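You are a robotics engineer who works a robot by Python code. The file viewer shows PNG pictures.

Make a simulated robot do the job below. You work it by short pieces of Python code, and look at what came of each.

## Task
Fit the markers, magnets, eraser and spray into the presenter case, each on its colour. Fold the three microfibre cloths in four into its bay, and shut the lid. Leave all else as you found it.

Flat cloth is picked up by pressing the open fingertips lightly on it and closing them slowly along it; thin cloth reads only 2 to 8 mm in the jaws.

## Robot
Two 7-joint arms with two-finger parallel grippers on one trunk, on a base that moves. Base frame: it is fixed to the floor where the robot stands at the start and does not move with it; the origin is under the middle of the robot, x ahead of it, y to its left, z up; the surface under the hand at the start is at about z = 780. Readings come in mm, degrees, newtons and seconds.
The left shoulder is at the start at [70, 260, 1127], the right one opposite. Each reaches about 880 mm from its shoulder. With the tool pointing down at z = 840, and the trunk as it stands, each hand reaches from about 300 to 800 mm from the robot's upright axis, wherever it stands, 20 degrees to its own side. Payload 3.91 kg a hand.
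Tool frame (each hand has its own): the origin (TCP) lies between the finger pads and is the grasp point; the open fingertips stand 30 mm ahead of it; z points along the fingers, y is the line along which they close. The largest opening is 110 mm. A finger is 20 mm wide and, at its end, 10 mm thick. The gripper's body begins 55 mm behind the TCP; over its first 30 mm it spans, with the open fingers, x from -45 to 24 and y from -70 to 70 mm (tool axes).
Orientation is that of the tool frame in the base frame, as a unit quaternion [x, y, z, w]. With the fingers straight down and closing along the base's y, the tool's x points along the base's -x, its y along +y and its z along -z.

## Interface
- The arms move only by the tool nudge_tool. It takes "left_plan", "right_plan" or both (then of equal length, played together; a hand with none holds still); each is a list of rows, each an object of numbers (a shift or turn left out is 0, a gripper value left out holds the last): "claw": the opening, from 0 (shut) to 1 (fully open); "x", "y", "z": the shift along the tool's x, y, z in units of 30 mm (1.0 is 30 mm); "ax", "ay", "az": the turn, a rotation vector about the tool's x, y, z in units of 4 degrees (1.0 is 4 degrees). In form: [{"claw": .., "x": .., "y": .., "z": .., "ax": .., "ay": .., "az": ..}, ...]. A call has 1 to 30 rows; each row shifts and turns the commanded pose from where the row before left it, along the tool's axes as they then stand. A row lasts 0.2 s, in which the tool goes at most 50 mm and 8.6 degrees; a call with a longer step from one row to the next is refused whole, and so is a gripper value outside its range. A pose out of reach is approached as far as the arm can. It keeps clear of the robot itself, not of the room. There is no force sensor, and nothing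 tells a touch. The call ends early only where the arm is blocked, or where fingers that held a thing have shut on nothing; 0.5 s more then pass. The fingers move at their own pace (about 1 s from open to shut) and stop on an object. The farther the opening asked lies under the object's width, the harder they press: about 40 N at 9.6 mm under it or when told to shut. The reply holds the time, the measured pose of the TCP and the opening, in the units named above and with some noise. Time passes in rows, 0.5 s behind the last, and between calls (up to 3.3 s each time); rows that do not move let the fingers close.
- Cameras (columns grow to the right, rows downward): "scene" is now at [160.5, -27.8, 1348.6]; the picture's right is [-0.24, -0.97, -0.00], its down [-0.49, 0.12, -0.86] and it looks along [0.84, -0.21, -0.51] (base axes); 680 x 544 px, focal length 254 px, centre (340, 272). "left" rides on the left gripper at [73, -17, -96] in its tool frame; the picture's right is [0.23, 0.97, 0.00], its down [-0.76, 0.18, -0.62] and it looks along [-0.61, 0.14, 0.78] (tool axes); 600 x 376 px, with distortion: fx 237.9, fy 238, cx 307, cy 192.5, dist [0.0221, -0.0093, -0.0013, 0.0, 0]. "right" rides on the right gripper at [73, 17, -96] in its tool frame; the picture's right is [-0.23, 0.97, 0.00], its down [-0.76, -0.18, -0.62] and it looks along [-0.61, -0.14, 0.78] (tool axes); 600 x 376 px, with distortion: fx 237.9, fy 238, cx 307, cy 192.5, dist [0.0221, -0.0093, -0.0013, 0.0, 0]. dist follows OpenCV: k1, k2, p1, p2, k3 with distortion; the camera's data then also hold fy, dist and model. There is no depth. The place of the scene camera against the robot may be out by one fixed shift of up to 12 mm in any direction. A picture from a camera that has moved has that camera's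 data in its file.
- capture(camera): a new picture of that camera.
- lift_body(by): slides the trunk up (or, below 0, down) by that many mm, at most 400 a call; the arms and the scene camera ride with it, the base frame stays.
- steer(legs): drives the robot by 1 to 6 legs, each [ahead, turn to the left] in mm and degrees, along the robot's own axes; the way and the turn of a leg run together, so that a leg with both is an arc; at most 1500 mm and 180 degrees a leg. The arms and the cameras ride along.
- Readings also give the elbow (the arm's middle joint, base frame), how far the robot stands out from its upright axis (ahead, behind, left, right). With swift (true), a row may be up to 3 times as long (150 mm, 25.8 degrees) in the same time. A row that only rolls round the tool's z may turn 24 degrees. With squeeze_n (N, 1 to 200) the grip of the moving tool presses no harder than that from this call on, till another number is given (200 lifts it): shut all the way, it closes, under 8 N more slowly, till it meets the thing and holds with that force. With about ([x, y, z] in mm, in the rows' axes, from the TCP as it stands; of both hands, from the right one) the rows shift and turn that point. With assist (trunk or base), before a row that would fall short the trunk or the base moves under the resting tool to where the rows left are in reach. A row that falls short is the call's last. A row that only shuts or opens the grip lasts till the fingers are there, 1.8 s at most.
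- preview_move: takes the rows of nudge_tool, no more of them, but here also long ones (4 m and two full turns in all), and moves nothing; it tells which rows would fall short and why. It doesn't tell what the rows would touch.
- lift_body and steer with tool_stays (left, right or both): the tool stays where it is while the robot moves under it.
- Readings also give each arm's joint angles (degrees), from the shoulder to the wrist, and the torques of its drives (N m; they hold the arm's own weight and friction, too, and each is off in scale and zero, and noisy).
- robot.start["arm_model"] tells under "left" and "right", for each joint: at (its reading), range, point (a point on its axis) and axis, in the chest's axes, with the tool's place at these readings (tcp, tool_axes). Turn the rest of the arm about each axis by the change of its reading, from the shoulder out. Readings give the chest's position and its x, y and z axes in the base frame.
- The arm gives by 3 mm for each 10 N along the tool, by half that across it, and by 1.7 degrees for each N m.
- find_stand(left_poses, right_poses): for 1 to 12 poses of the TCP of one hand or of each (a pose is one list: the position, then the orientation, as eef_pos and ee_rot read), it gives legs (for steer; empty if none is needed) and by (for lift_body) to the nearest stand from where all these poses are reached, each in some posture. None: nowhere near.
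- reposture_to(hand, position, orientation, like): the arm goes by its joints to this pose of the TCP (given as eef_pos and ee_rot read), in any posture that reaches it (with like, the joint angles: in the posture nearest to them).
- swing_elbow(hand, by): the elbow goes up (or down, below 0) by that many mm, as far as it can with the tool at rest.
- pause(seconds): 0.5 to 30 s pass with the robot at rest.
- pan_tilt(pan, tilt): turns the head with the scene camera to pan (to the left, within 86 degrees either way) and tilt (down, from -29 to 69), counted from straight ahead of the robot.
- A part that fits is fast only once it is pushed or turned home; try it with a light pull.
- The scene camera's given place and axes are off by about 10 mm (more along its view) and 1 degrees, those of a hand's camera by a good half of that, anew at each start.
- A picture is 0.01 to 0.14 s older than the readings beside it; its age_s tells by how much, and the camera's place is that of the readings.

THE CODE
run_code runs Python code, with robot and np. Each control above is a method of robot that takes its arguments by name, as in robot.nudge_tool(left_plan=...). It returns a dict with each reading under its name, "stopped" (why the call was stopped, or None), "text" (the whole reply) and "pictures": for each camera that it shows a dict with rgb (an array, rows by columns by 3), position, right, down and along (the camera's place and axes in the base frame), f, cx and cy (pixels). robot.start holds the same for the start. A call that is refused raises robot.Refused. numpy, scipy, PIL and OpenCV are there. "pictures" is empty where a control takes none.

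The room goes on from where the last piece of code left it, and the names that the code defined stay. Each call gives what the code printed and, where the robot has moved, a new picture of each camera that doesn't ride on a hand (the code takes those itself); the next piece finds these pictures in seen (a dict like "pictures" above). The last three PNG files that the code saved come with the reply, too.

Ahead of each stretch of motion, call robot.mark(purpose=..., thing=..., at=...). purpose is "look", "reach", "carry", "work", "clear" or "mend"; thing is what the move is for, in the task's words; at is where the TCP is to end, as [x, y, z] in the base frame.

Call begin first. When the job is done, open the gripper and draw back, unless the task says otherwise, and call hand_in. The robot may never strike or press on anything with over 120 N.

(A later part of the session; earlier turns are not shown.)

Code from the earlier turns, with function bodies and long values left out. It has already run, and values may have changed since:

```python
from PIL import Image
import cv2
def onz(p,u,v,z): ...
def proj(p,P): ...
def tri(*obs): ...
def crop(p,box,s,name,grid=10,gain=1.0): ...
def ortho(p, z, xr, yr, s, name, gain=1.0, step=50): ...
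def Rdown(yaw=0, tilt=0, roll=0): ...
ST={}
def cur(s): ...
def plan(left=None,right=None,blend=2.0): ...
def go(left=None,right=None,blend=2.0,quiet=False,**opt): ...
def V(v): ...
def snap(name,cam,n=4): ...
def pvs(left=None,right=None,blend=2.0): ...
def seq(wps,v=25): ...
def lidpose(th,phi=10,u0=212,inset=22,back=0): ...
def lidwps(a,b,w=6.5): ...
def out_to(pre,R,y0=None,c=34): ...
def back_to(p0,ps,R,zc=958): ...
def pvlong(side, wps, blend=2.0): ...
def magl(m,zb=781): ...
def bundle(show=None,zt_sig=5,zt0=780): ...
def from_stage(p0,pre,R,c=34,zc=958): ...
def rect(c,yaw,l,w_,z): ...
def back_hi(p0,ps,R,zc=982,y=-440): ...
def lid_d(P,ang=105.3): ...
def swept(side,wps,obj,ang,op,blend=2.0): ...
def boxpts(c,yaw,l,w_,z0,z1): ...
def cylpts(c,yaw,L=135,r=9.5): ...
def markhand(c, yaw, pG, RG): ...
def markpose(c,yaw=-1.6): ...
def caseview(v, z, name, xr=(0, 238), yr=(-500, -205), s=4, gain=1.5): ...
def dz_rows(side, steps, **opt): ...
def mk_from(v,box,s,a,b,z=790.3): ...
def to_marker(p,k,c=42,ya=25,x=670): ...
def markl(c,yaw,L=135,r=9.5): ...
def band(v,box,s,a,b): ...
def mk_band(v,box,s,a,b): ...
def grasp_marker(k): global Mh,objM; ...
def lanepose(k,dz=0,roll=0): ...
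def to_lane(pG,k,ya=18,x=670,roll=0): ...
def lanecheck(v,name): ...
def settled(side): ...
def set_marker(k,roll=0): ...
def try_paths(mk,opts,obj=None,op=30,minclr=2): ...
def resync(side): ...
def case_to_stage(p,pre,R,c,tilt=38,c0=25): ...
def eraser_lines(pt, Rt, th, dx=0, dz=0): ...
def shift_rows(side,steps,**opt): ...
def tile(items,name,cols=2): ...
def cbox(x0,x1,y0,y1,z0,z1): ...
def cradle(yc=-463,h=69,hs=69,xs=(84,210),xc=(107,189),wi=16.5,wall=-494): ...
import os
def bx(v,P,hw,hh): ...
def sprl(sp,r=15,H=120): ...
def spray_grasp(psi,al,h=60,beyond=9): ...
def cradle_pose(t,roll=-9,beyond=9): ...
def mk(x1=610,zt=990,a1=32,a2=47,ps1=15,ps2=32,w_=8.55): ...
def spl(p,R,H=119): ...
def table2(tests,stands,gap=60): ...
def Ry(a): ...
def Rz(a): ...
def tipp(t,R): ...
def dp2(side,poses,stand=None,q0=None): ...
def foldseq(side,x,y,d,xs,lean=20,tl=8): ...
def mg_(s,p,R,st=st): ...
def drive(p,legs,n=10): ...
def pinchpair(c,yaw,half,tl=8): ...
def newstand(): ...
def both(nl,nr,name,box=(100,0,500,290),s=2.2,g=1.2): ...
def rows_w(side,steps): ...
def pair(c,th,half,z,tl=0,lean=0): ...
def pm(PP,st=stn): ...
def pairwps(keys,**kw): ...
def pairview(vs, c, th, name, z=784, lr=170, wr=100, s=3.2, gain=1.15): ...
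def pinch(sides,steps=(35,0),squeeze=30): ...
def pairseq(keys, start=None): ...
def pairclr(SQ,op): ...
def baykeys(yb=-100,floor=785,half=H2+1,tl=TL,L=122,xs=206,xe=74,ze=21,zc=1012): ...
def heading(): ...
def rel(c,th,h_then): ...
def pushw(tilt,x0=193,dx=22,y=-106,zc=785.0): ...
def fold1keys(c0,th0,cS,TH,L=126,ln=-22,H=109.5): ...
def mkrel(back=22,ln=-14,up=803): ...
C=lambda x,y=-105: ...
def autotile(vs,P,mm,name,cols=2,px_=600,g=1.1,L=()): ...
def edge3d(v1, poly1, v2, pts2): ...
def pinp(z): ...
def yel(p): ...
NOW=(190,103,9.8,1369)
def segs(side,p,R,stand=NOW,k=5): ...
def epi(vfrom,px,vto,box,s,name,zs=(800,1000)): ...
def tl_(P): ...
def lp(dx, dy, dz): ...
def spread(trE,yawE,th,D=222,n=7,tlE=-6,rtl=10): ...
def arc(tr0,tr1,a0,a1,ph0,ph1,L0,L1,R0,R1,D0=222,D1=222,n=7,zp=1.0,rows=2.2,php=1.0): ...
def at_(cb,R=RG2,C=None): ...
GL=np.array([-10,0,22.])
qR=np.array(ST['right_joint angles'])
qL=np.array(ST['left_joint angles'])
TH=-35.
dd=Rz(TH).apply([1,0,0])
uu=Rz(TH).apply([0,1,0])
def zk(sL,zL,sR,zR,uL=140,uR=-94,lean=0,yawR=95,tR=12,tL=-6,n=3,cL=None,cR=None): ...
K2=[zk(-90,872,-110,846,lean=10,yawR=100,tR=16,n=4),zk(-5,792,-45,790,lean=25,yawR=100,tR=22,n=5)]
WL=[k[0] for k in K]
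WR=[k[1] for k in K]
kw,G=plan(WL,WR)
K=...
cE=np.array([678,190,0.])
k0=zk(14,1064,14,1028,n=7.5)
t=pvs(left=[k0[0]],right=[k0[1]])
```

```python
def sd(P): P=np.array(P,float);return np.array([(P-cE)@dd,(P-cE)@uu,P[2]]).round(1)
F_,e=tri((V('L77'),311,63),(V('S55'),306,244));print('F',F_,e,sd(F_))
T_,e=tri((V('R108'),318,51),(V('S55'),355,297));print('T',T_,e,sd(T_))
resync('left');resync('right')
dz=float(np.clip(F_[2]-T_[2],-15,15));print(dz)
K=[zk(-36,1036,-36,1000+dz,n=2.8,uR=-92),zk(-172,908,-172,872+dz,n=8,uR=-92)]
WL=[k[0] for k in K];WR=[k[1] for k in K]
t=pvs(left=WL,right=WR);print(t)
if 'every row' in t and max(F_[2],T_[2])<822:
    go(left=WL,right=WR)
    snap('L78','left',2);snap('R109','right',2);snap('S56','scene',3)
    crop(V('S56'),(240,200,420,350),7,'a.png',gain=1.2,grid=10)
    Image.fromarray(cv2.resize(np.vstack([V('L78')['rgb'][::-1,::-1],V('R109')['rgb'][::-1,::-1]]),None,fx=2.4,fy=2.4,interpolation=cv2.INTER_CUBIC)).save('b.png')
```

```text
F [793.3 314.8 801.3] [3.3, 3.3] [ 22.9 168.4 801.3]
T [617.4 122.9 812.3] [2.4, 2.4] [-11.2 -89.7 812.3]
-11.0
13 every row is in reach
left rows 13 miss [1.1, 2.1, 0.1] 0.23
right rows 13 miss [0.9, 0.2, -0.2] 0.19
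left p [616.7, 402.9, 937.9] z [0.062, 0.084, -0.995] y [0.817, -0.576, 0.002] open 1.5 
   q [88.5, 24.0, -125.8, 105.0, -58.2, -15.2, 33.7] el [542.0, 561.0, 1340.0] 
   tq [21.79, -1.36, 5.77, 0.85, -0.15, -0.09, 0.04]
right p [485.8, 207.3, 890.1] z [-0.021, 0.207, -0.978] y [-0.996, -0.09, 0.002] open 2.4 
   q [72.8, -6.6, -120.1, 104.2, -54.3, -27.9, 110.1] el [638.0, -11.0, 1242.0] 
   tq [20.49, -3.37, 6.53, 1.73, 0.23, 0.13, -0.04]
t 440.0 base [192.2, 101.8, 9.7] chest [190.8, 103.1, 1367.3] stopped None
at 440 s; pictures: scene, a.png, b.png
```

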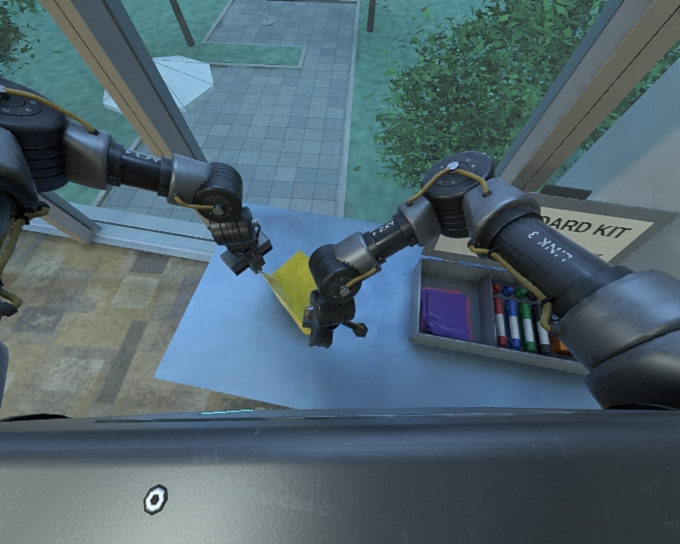

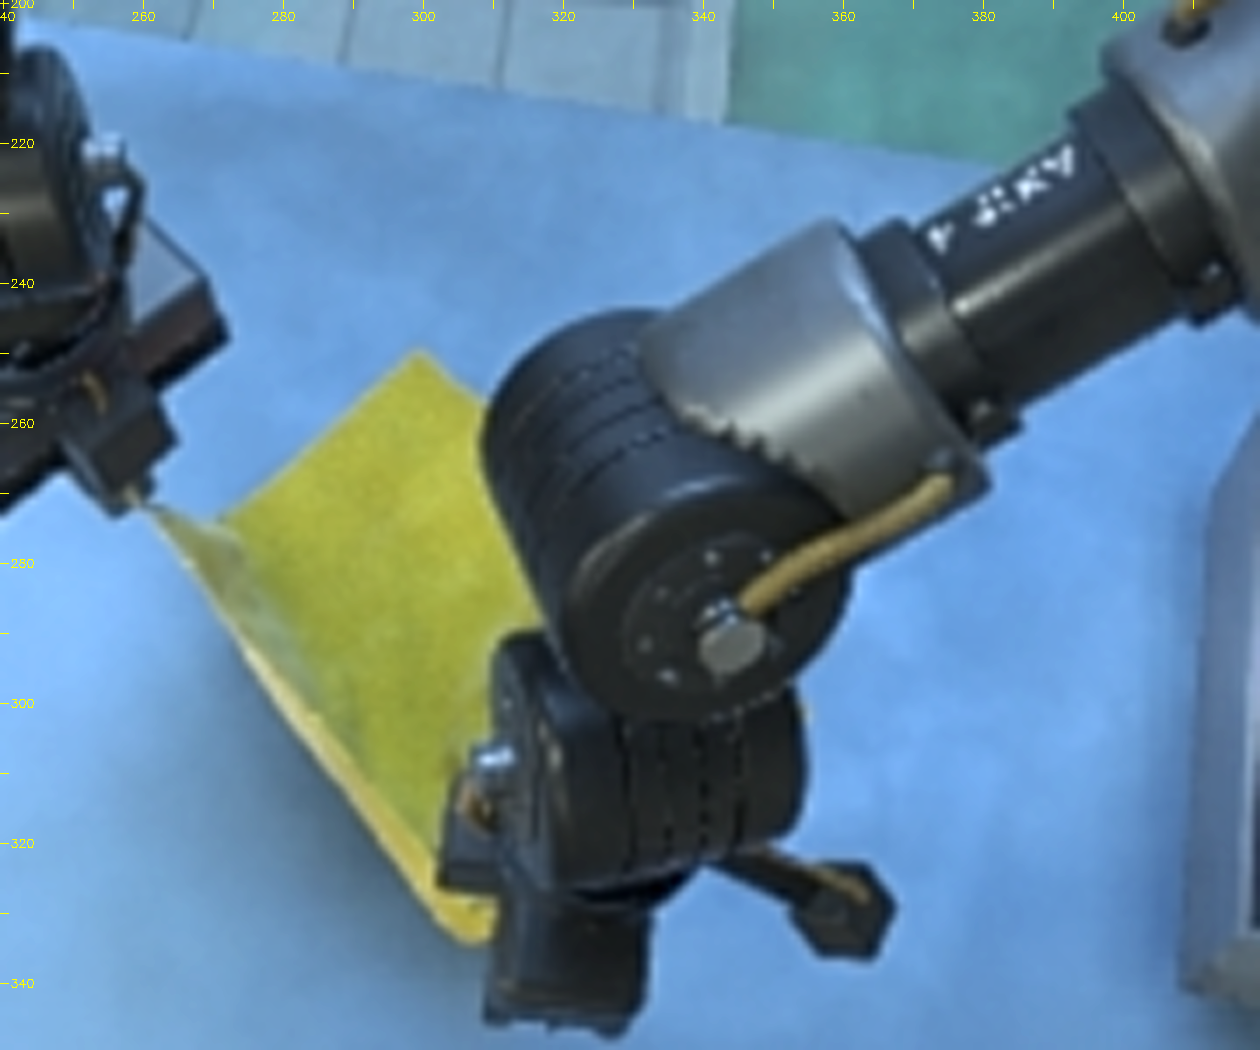

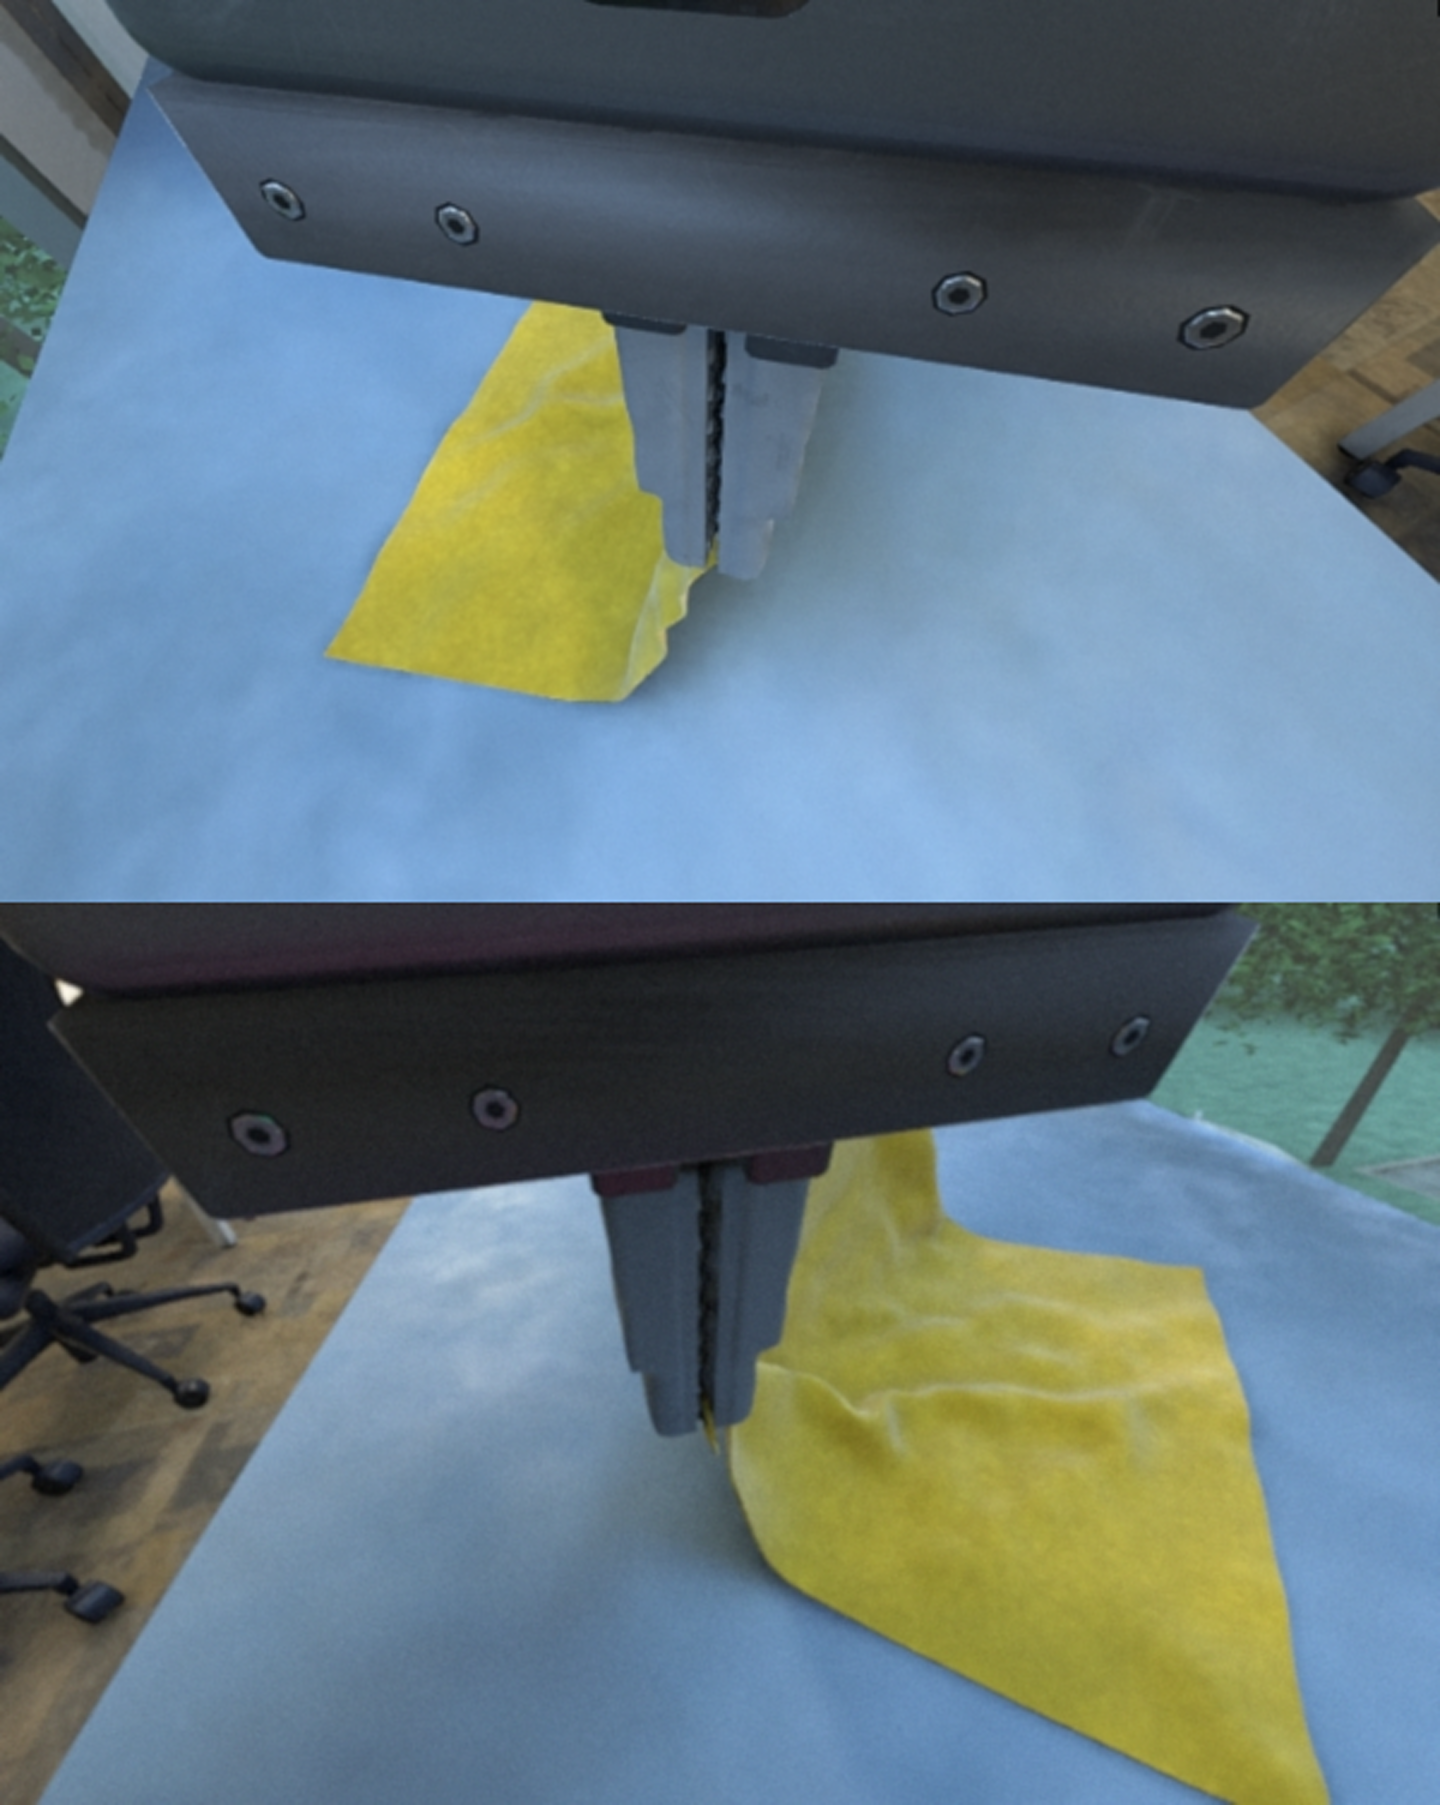

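```python
A=ortho(V('L78'),782,(450,820),(60,480),2.4,'a.png',gain=1.1,step=50);B=ortho(V('R109'),782,(450,820),(60,480),2.4,'b.png',gain=1.1,step=50)
def upx(x,y,k): return (599-x/2.4,375-(y-902*k)/2.4)
Fl=onz(V('L78'),*upx(325,656,0),782);print('F L',Fl.round(1),sd(Fl));Fr=onz(V('R109'),*upx(1203,1268,1),782);print('F R',Fr.round(1),sd(Fr));print('F S',onz(V('S56'),299.3,249,782).round(1))
for n,v,k,pts in(('left side','L78',0,[(420,675),(560,699)]),('hem L','L78',0,[(400,525),(535,303)]),('hem R','R109',1,[(1250,1425),(1275,1575),(1296,1700),(1328,1800)]),('right side','R109',1,[(830,1610),(1000,1695),(1225,1802)])):
    print(n,[sd(onz(V(v),*upx(x,y,k),782))[:2].tolist() for x,y in pts])
```

```text
F L [779.6 338.  782. ] [ -1.7 179.5 782. ]
F R [785.5 342.7 782. ] [5.000e-01 1.867e+02 7.820e+02]
F S [779.5 341.3 782. ]
left side [[-46.9, 177.5], [-109.8, 173.1]]
hem L [[-1.7, 115.3], [-7.4, -47.7]]
hem R [[1.2, 57.4], [-3.9, -16.4], [-6.6, -58.0], [-4.7, -82.0]]
right side [[-128.4, -90.1], [-78.6, -92.3], [-27.2, -93.4]]
at 440 s; pictures: a.png, b.png
```

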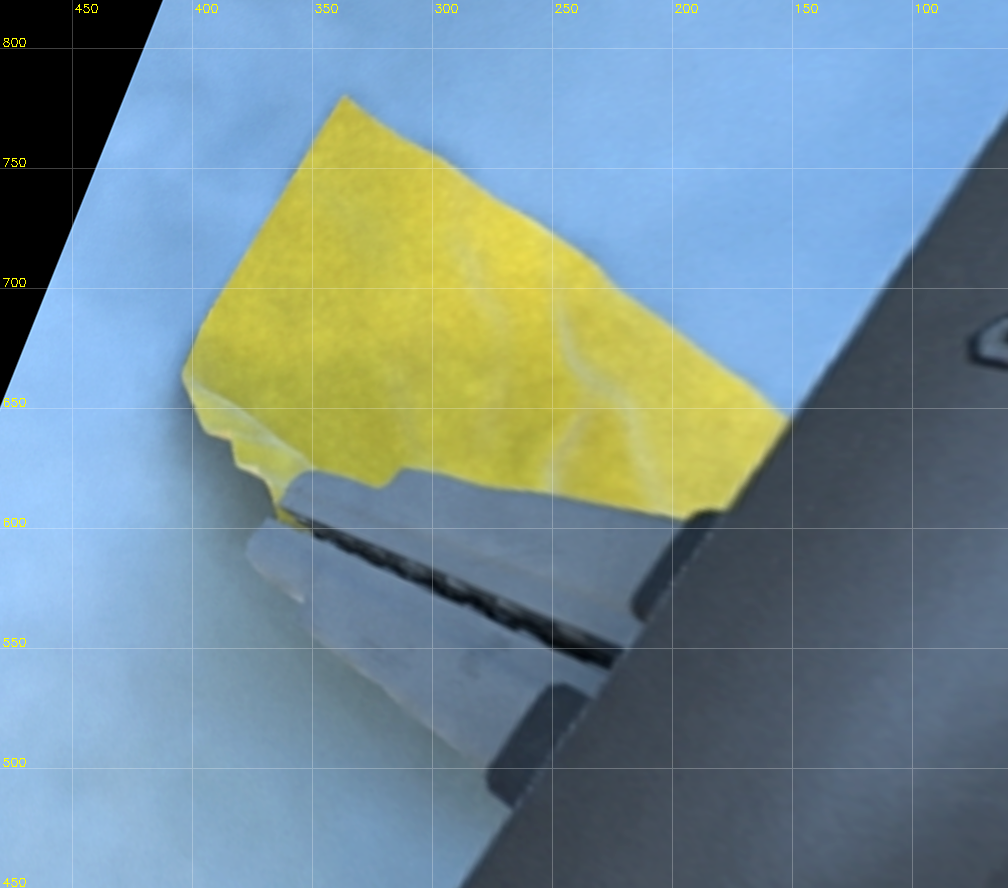

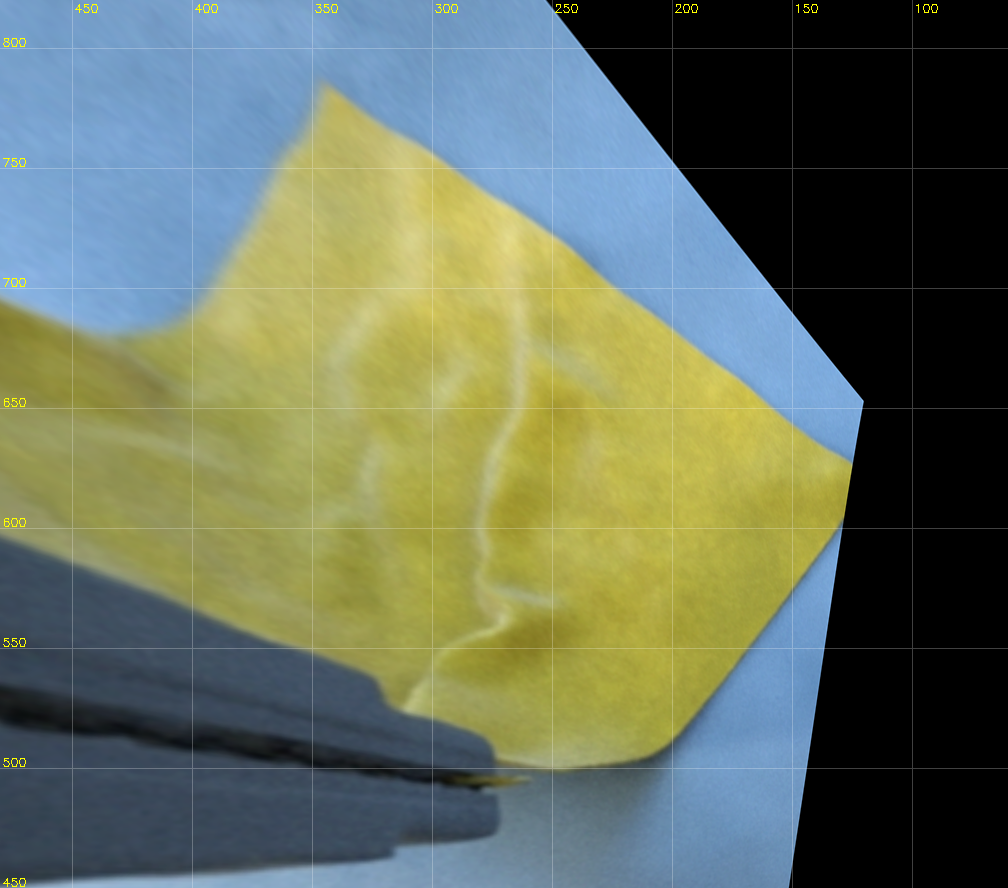

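```python
resync('left');resync('right')
qR=np.array(ST['right_joint angles']);qL=np.array(ST['left_joint angles'])
K=[zk(-132,904,-138,858,uL=160,uR=-72,n=2.2,yawR=96,tR=13),zk(-68,866,-94,835,uL=173,uR=-60,n=3.2,yawR=98,tR=17),zk(-6,794,-50,794,uL=176,uR=-55,n=4.6,yawR=100,tR=22,lean=3,tL=-8)]
WL=[k[0] for k in K];WR=[k[1] for k in K]
t=pvs(left=WL,right=WR);print(t)
kw,G=plan(WL,WR);print([round(float(np.linalg.norm((a[0]+a[1].apply(GL))-(b[0]+b[1].apply([0,0,30]))))) for a,b in zip(G['left'],G['right'])])
if 'every row' in t:
    robot.mark(purpose='work',thing='yellow microfibre cloth',at=WL[-1]['p'].round().tolist())
    go(left=WL,right=WR)
    snap('L79','left',2);snap('R110','right',2);snap('S57','scene',3)
    crop(V('S57'),(240,200,420,350),7,'a.png',gain=1.2,grid=10)
    Image.fromarray(cv2.resize(np.vstack([V('L79')['rgb'][::-1,::-1],V('R110')['rgb'][::-1,::-1]]),None,fx=2.4,fy=2.4,interpolation=cv2.INTER_CUBIC)).save('b.png')
```

```text
12 every row is in reach
[229, 228, 228, 227, 227, 227, 226, 225, 225, 225, 224, 225]
left rows 12 miss [0.2, 1.1, -0.4] 0.24
right rows 12 miss [-0.2, 0.9, -0.3] 0.5
left p [773.1, 334.4, 823.3] z [0.041, 0.142, -0.989] y [0.817, -0.575, -0.049] open 1.5 
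   q [66.7, -11.8, -136.7, 21.4, -53.6, 17.9, 5.8] el [554.0, 331.0, 1203.0] 
   tq [24.27, -2.89, 1.22, -3.22, -0.01, -0.34, -0.03]
right p [607.2, 163.5, 821.5] z [-0.059, 0.363, -0.93] y [-0.985, -0.171, -0.004] open 2.4 
   q [68.4, 9.3, -124.1, 86.5, -29.5, -13.3, 70.9] el [650.0, -117.0, 1214.0] 
   tq [24.29, -2.36, 5.91, 1.39, 0.36, 0.14, 0.05]
t 443.0 base [192.2, 101.8, 9.8] chest [190.5, 102.9, 1368.7] stopped None
at 443 s; pictures: scene, a.png, b.png
```

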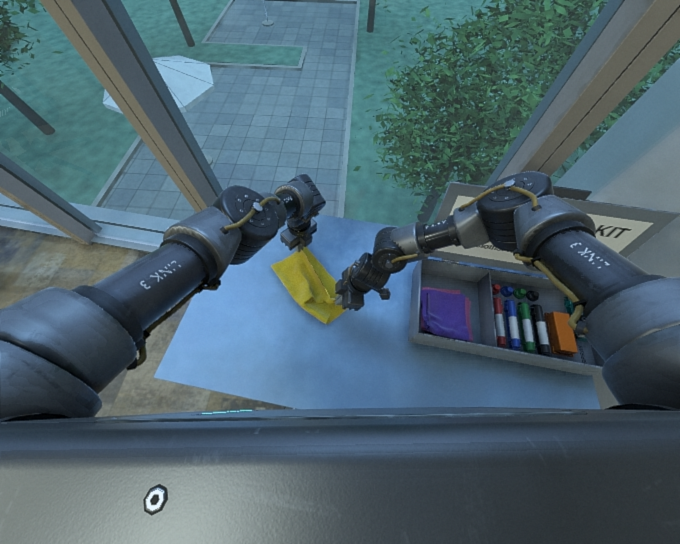

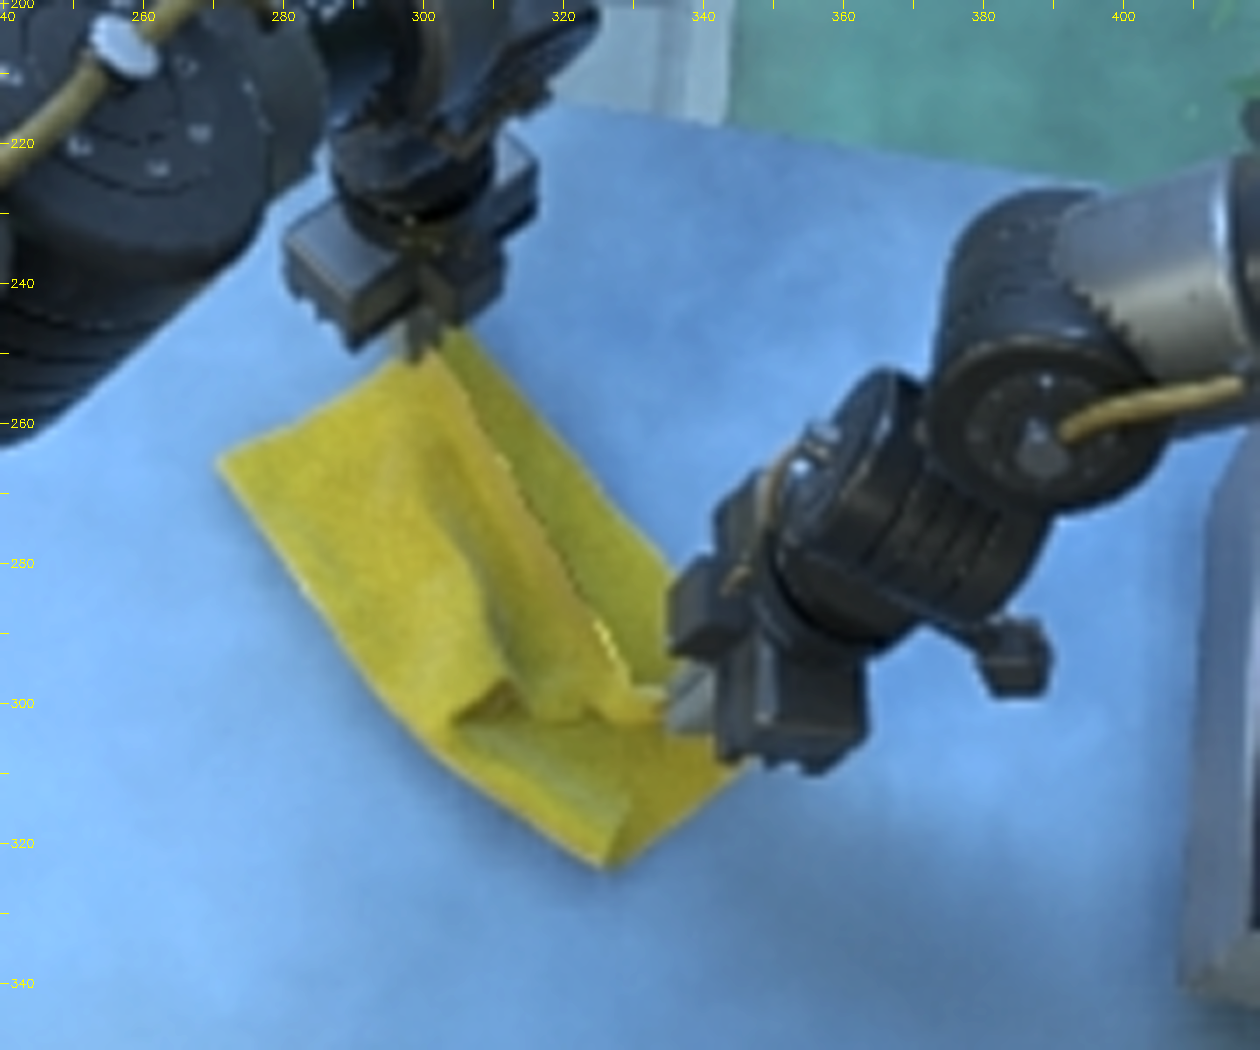

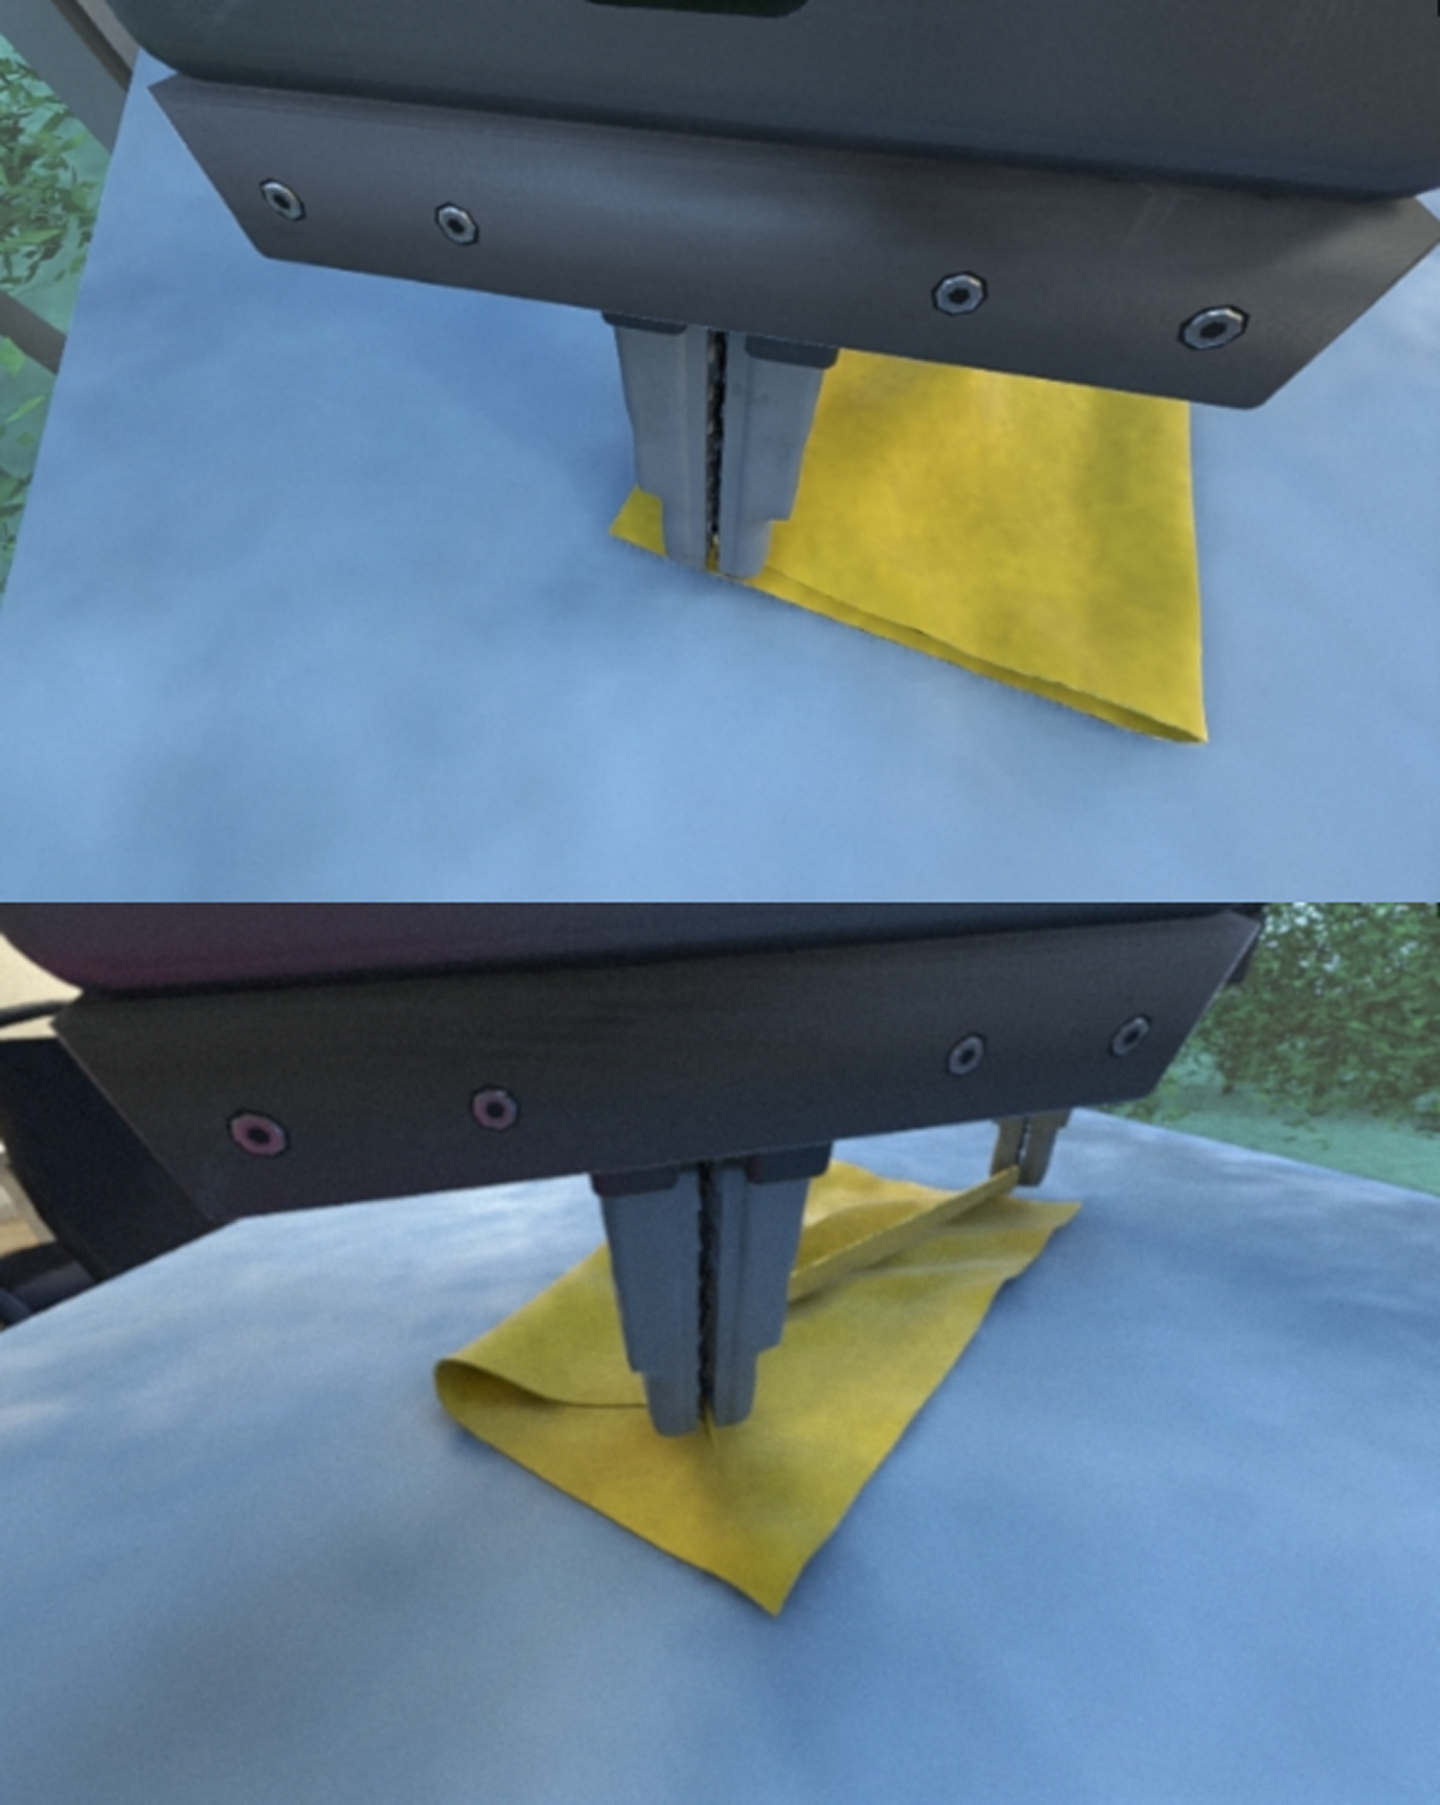

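```python
def zview(v,z,name,s=3,g=1.1,sr=(-190,70),ur=(-160,240)):
    p=V(v);ss=np.arange(sr[1],sr[0],-1/s);us=np.arange(ur[1],ur[0],-1/s);U,S_=np.meshgrid(us,ss)
    P=cE+S_.ravel()[:,None]*dd+U.ravel()[:,None]*uu+[0,0,z];uv=proj(p,P);dep=(P-np.array(p['position']))@np.array(p['along']);rr=np.linalg.norm(P-np.array(p['position']),axis=1);uv[dep<.45*rr]=-100
    uv=uv.reshape(*U.shape,2).astype(np.float32);im=np.clip(cv2.remap(p['rgb'],uv[...,0],uv[...,1],cv2.INTER_CUBIC)*g,0,255).astype(np.uint8);b=im.copy()
    for x in range(sr[0]//20*20+20,sr[1],20): r=int((sr[1]-x)*s);cv2.line(b,(0,r),(b.shape[1],r),(255,255,255),1)
    for y in range(ur[0]//20*20+20,ur[1],20): c=int((ur[1]-y)*s);cv2.line(b,(c,0),(c,b.shape[0]),(255,255,255),1)
    im=cv2.addWeighted(im,.8,b,.2,0)
    for x in range(sr[0]//20*20+20,sr[1],20): cv2.putText(im,str(x),(2,int((sr[1]-x)*s)-2),0,.4,(255,0,0),1)
    for y in range(ur[0]//20*20+20,ur[1],20): cv2.putText(im,str(y),(int((ur[1]-y)*s)+2,12),0,.4,(255,0,0),1)
    if name: Image.fromarray(im).save(name)
    return im
zview('S57',783,'a.png');Image.fromarray(np.vstack([zview('L79',783,None,s=2.6),zview('R110',783,None,s=2.6)])).save('b.png')
```

```text
at 443 s; pictures: a.png, b.png
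```

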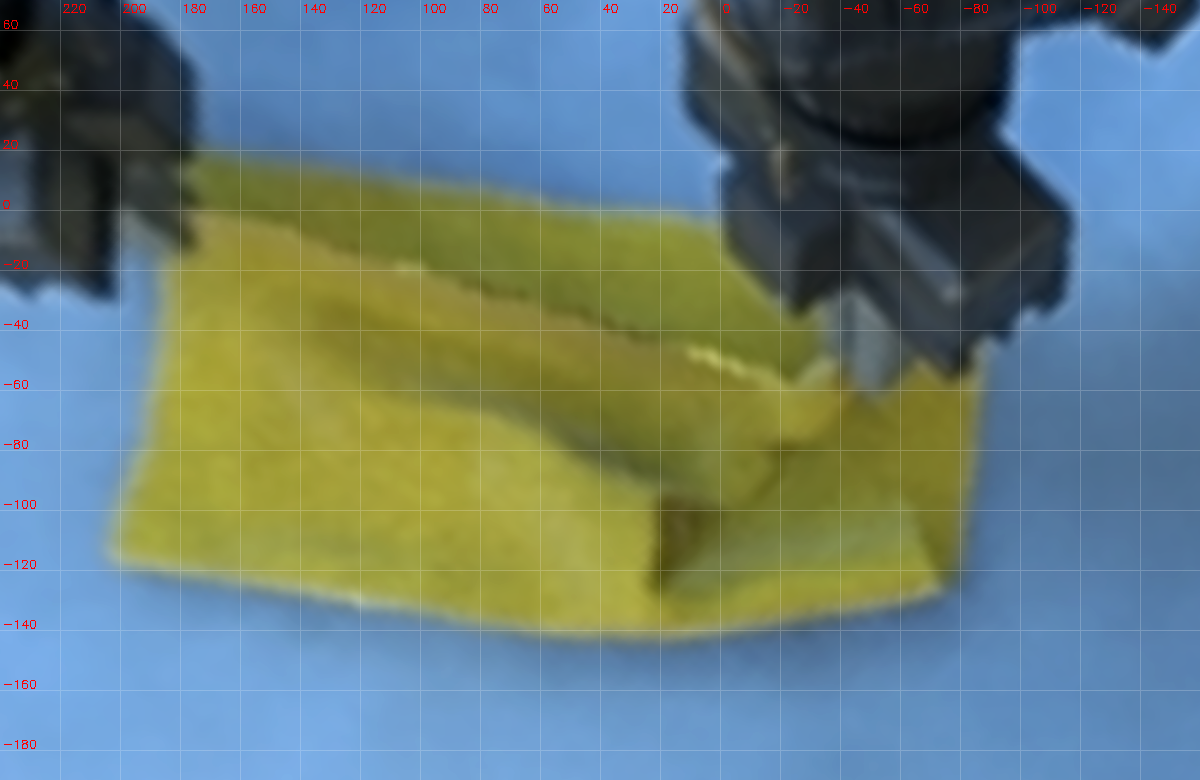

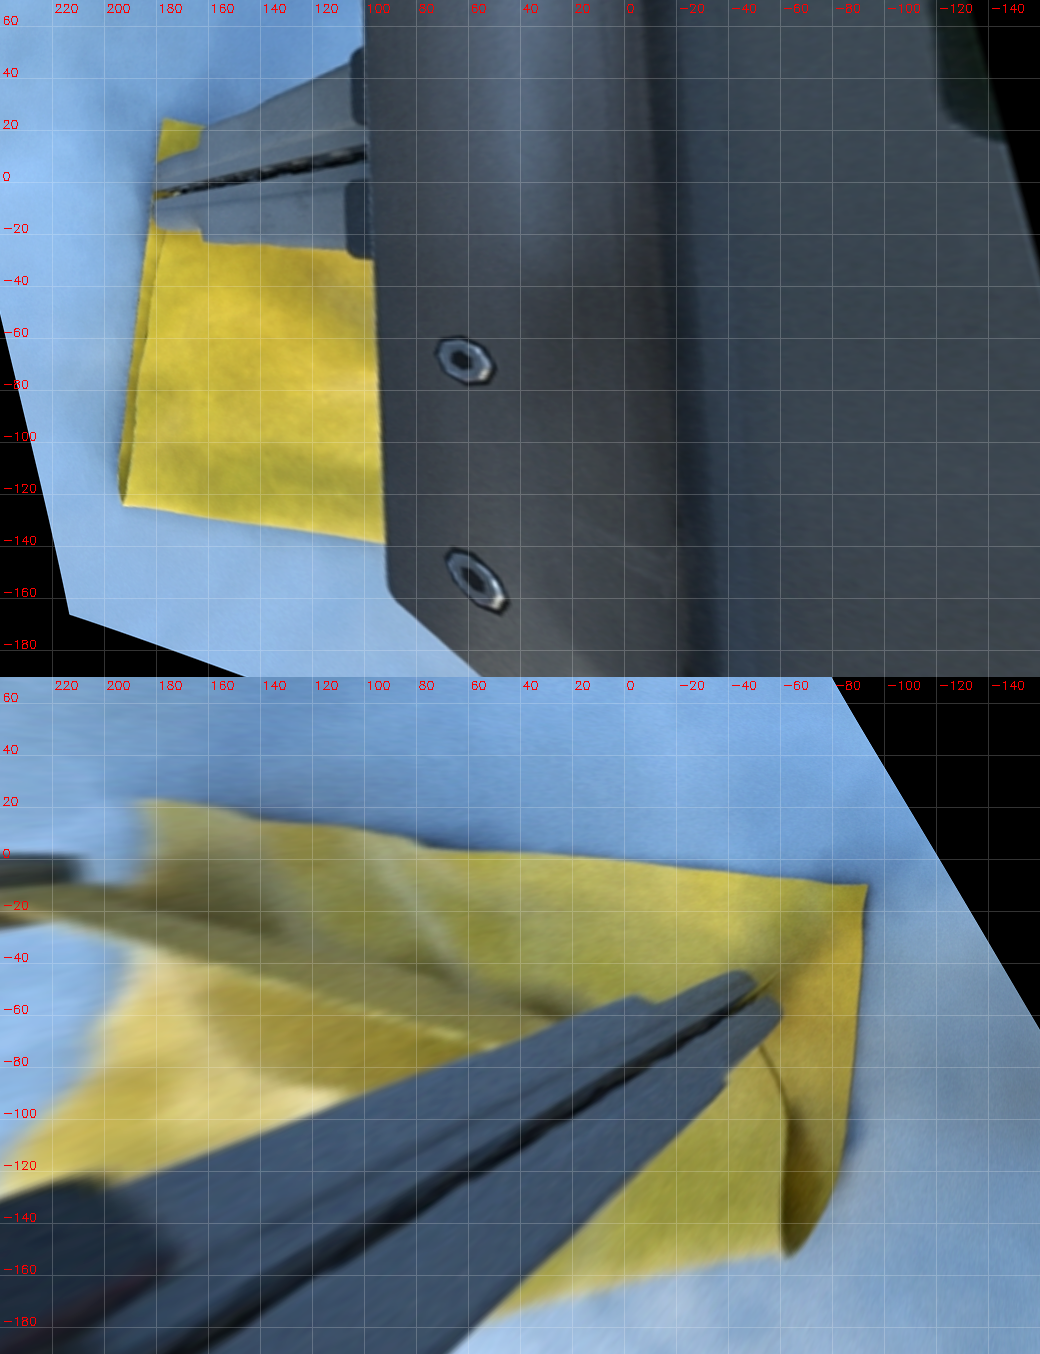

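```python
resync('left');resync('right')
K=[zk(-14,832,-52,815,uL=176,uR=-55,n=2.2,yawR=99,tR=20,lean=-2,tL=-10),zk(6,846,-40,822,uL=174,uR=-56,n=1.8,yawR=97,tR=20,lean=-7,tL=-12),zk(19,818,-33,806,uL=172,uR=-57,n=2,yawR=95,tR=21,lean=-8,tL=-13),zk(22,794,-32,793,uL=172,uR=-57,n=2,yawR=95,tR=22,lean=-8,tL=-13)]
WL=[k[0] for k in K];WR=[k[1] for k in K]
t=pvs(left=WL,right=WR);print(t)
kw,G=plan(WL,WR);print([round(float(np.linalg.norm((a[0]+a[1].apply(GL))-(b[0]+b[1].apply([0,0,30]))))) for a,b in zip(G['left'],G['right'])])
if 'every row' in t:
    go(left=WL,right=WR,blend=1.5)
    snap('L80','left',2);snap('R111','right',2);snap('S58','scene',3)
    zview('S58',783,'a.png',sr=(-170,90));Image.fromarray(np.vstack([zview('L80',783,None,s=2.6,sr=(-170,90)),zview('R111',783,None,s=2.6,sr=(-170,90))])).save('b.png')
    crop(V('R111'),(170,30,450,270),5,'c.png',gain=1.2,grid=20)
```

```text
10 every row is in reach
[225, 224, 224, 225, 225, 225, 224, 224, 224, 224]
left rows 10 miss [0.1, 1.6, -0.0] 0.41
right rows 10 miss [1.0, 0.6, -0.0] 0.25
left p [787.6, 316.7, 822.9] z [0.235, 0.111, -0.966] y [0.812, -0.568, 0.132] open 1.5 
   q [68.0, -2.5, -119.6, 40.8, -48.7, -8.5, 6.6] el [560.0, 388.0, 1214.0] 
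   tq [24.48, -2.8, 3.59, -0.44, 0.42, -0.38, 0.06]
right p [621.1, 151.1, 820.8] z [-0.035, 0.375, -0.926] y [-0.996, -0.091, 0.001] open 2.4 
   q [68.3, 11.6, -123.9, 86.6, -28.2, -13.8, 73.1] el [651.0, -132.0, 1214.0] 
   tq [23.98, -1.36, 5.7, 1.56, 0.47, 0.1, 0.04]
t 445.4 base [192.2, 101.8, 9.7] chest [190.7, 102.8, 1369.2] stopped None
at 445 s; pictures: scene, a.png, b.png, c.png
```

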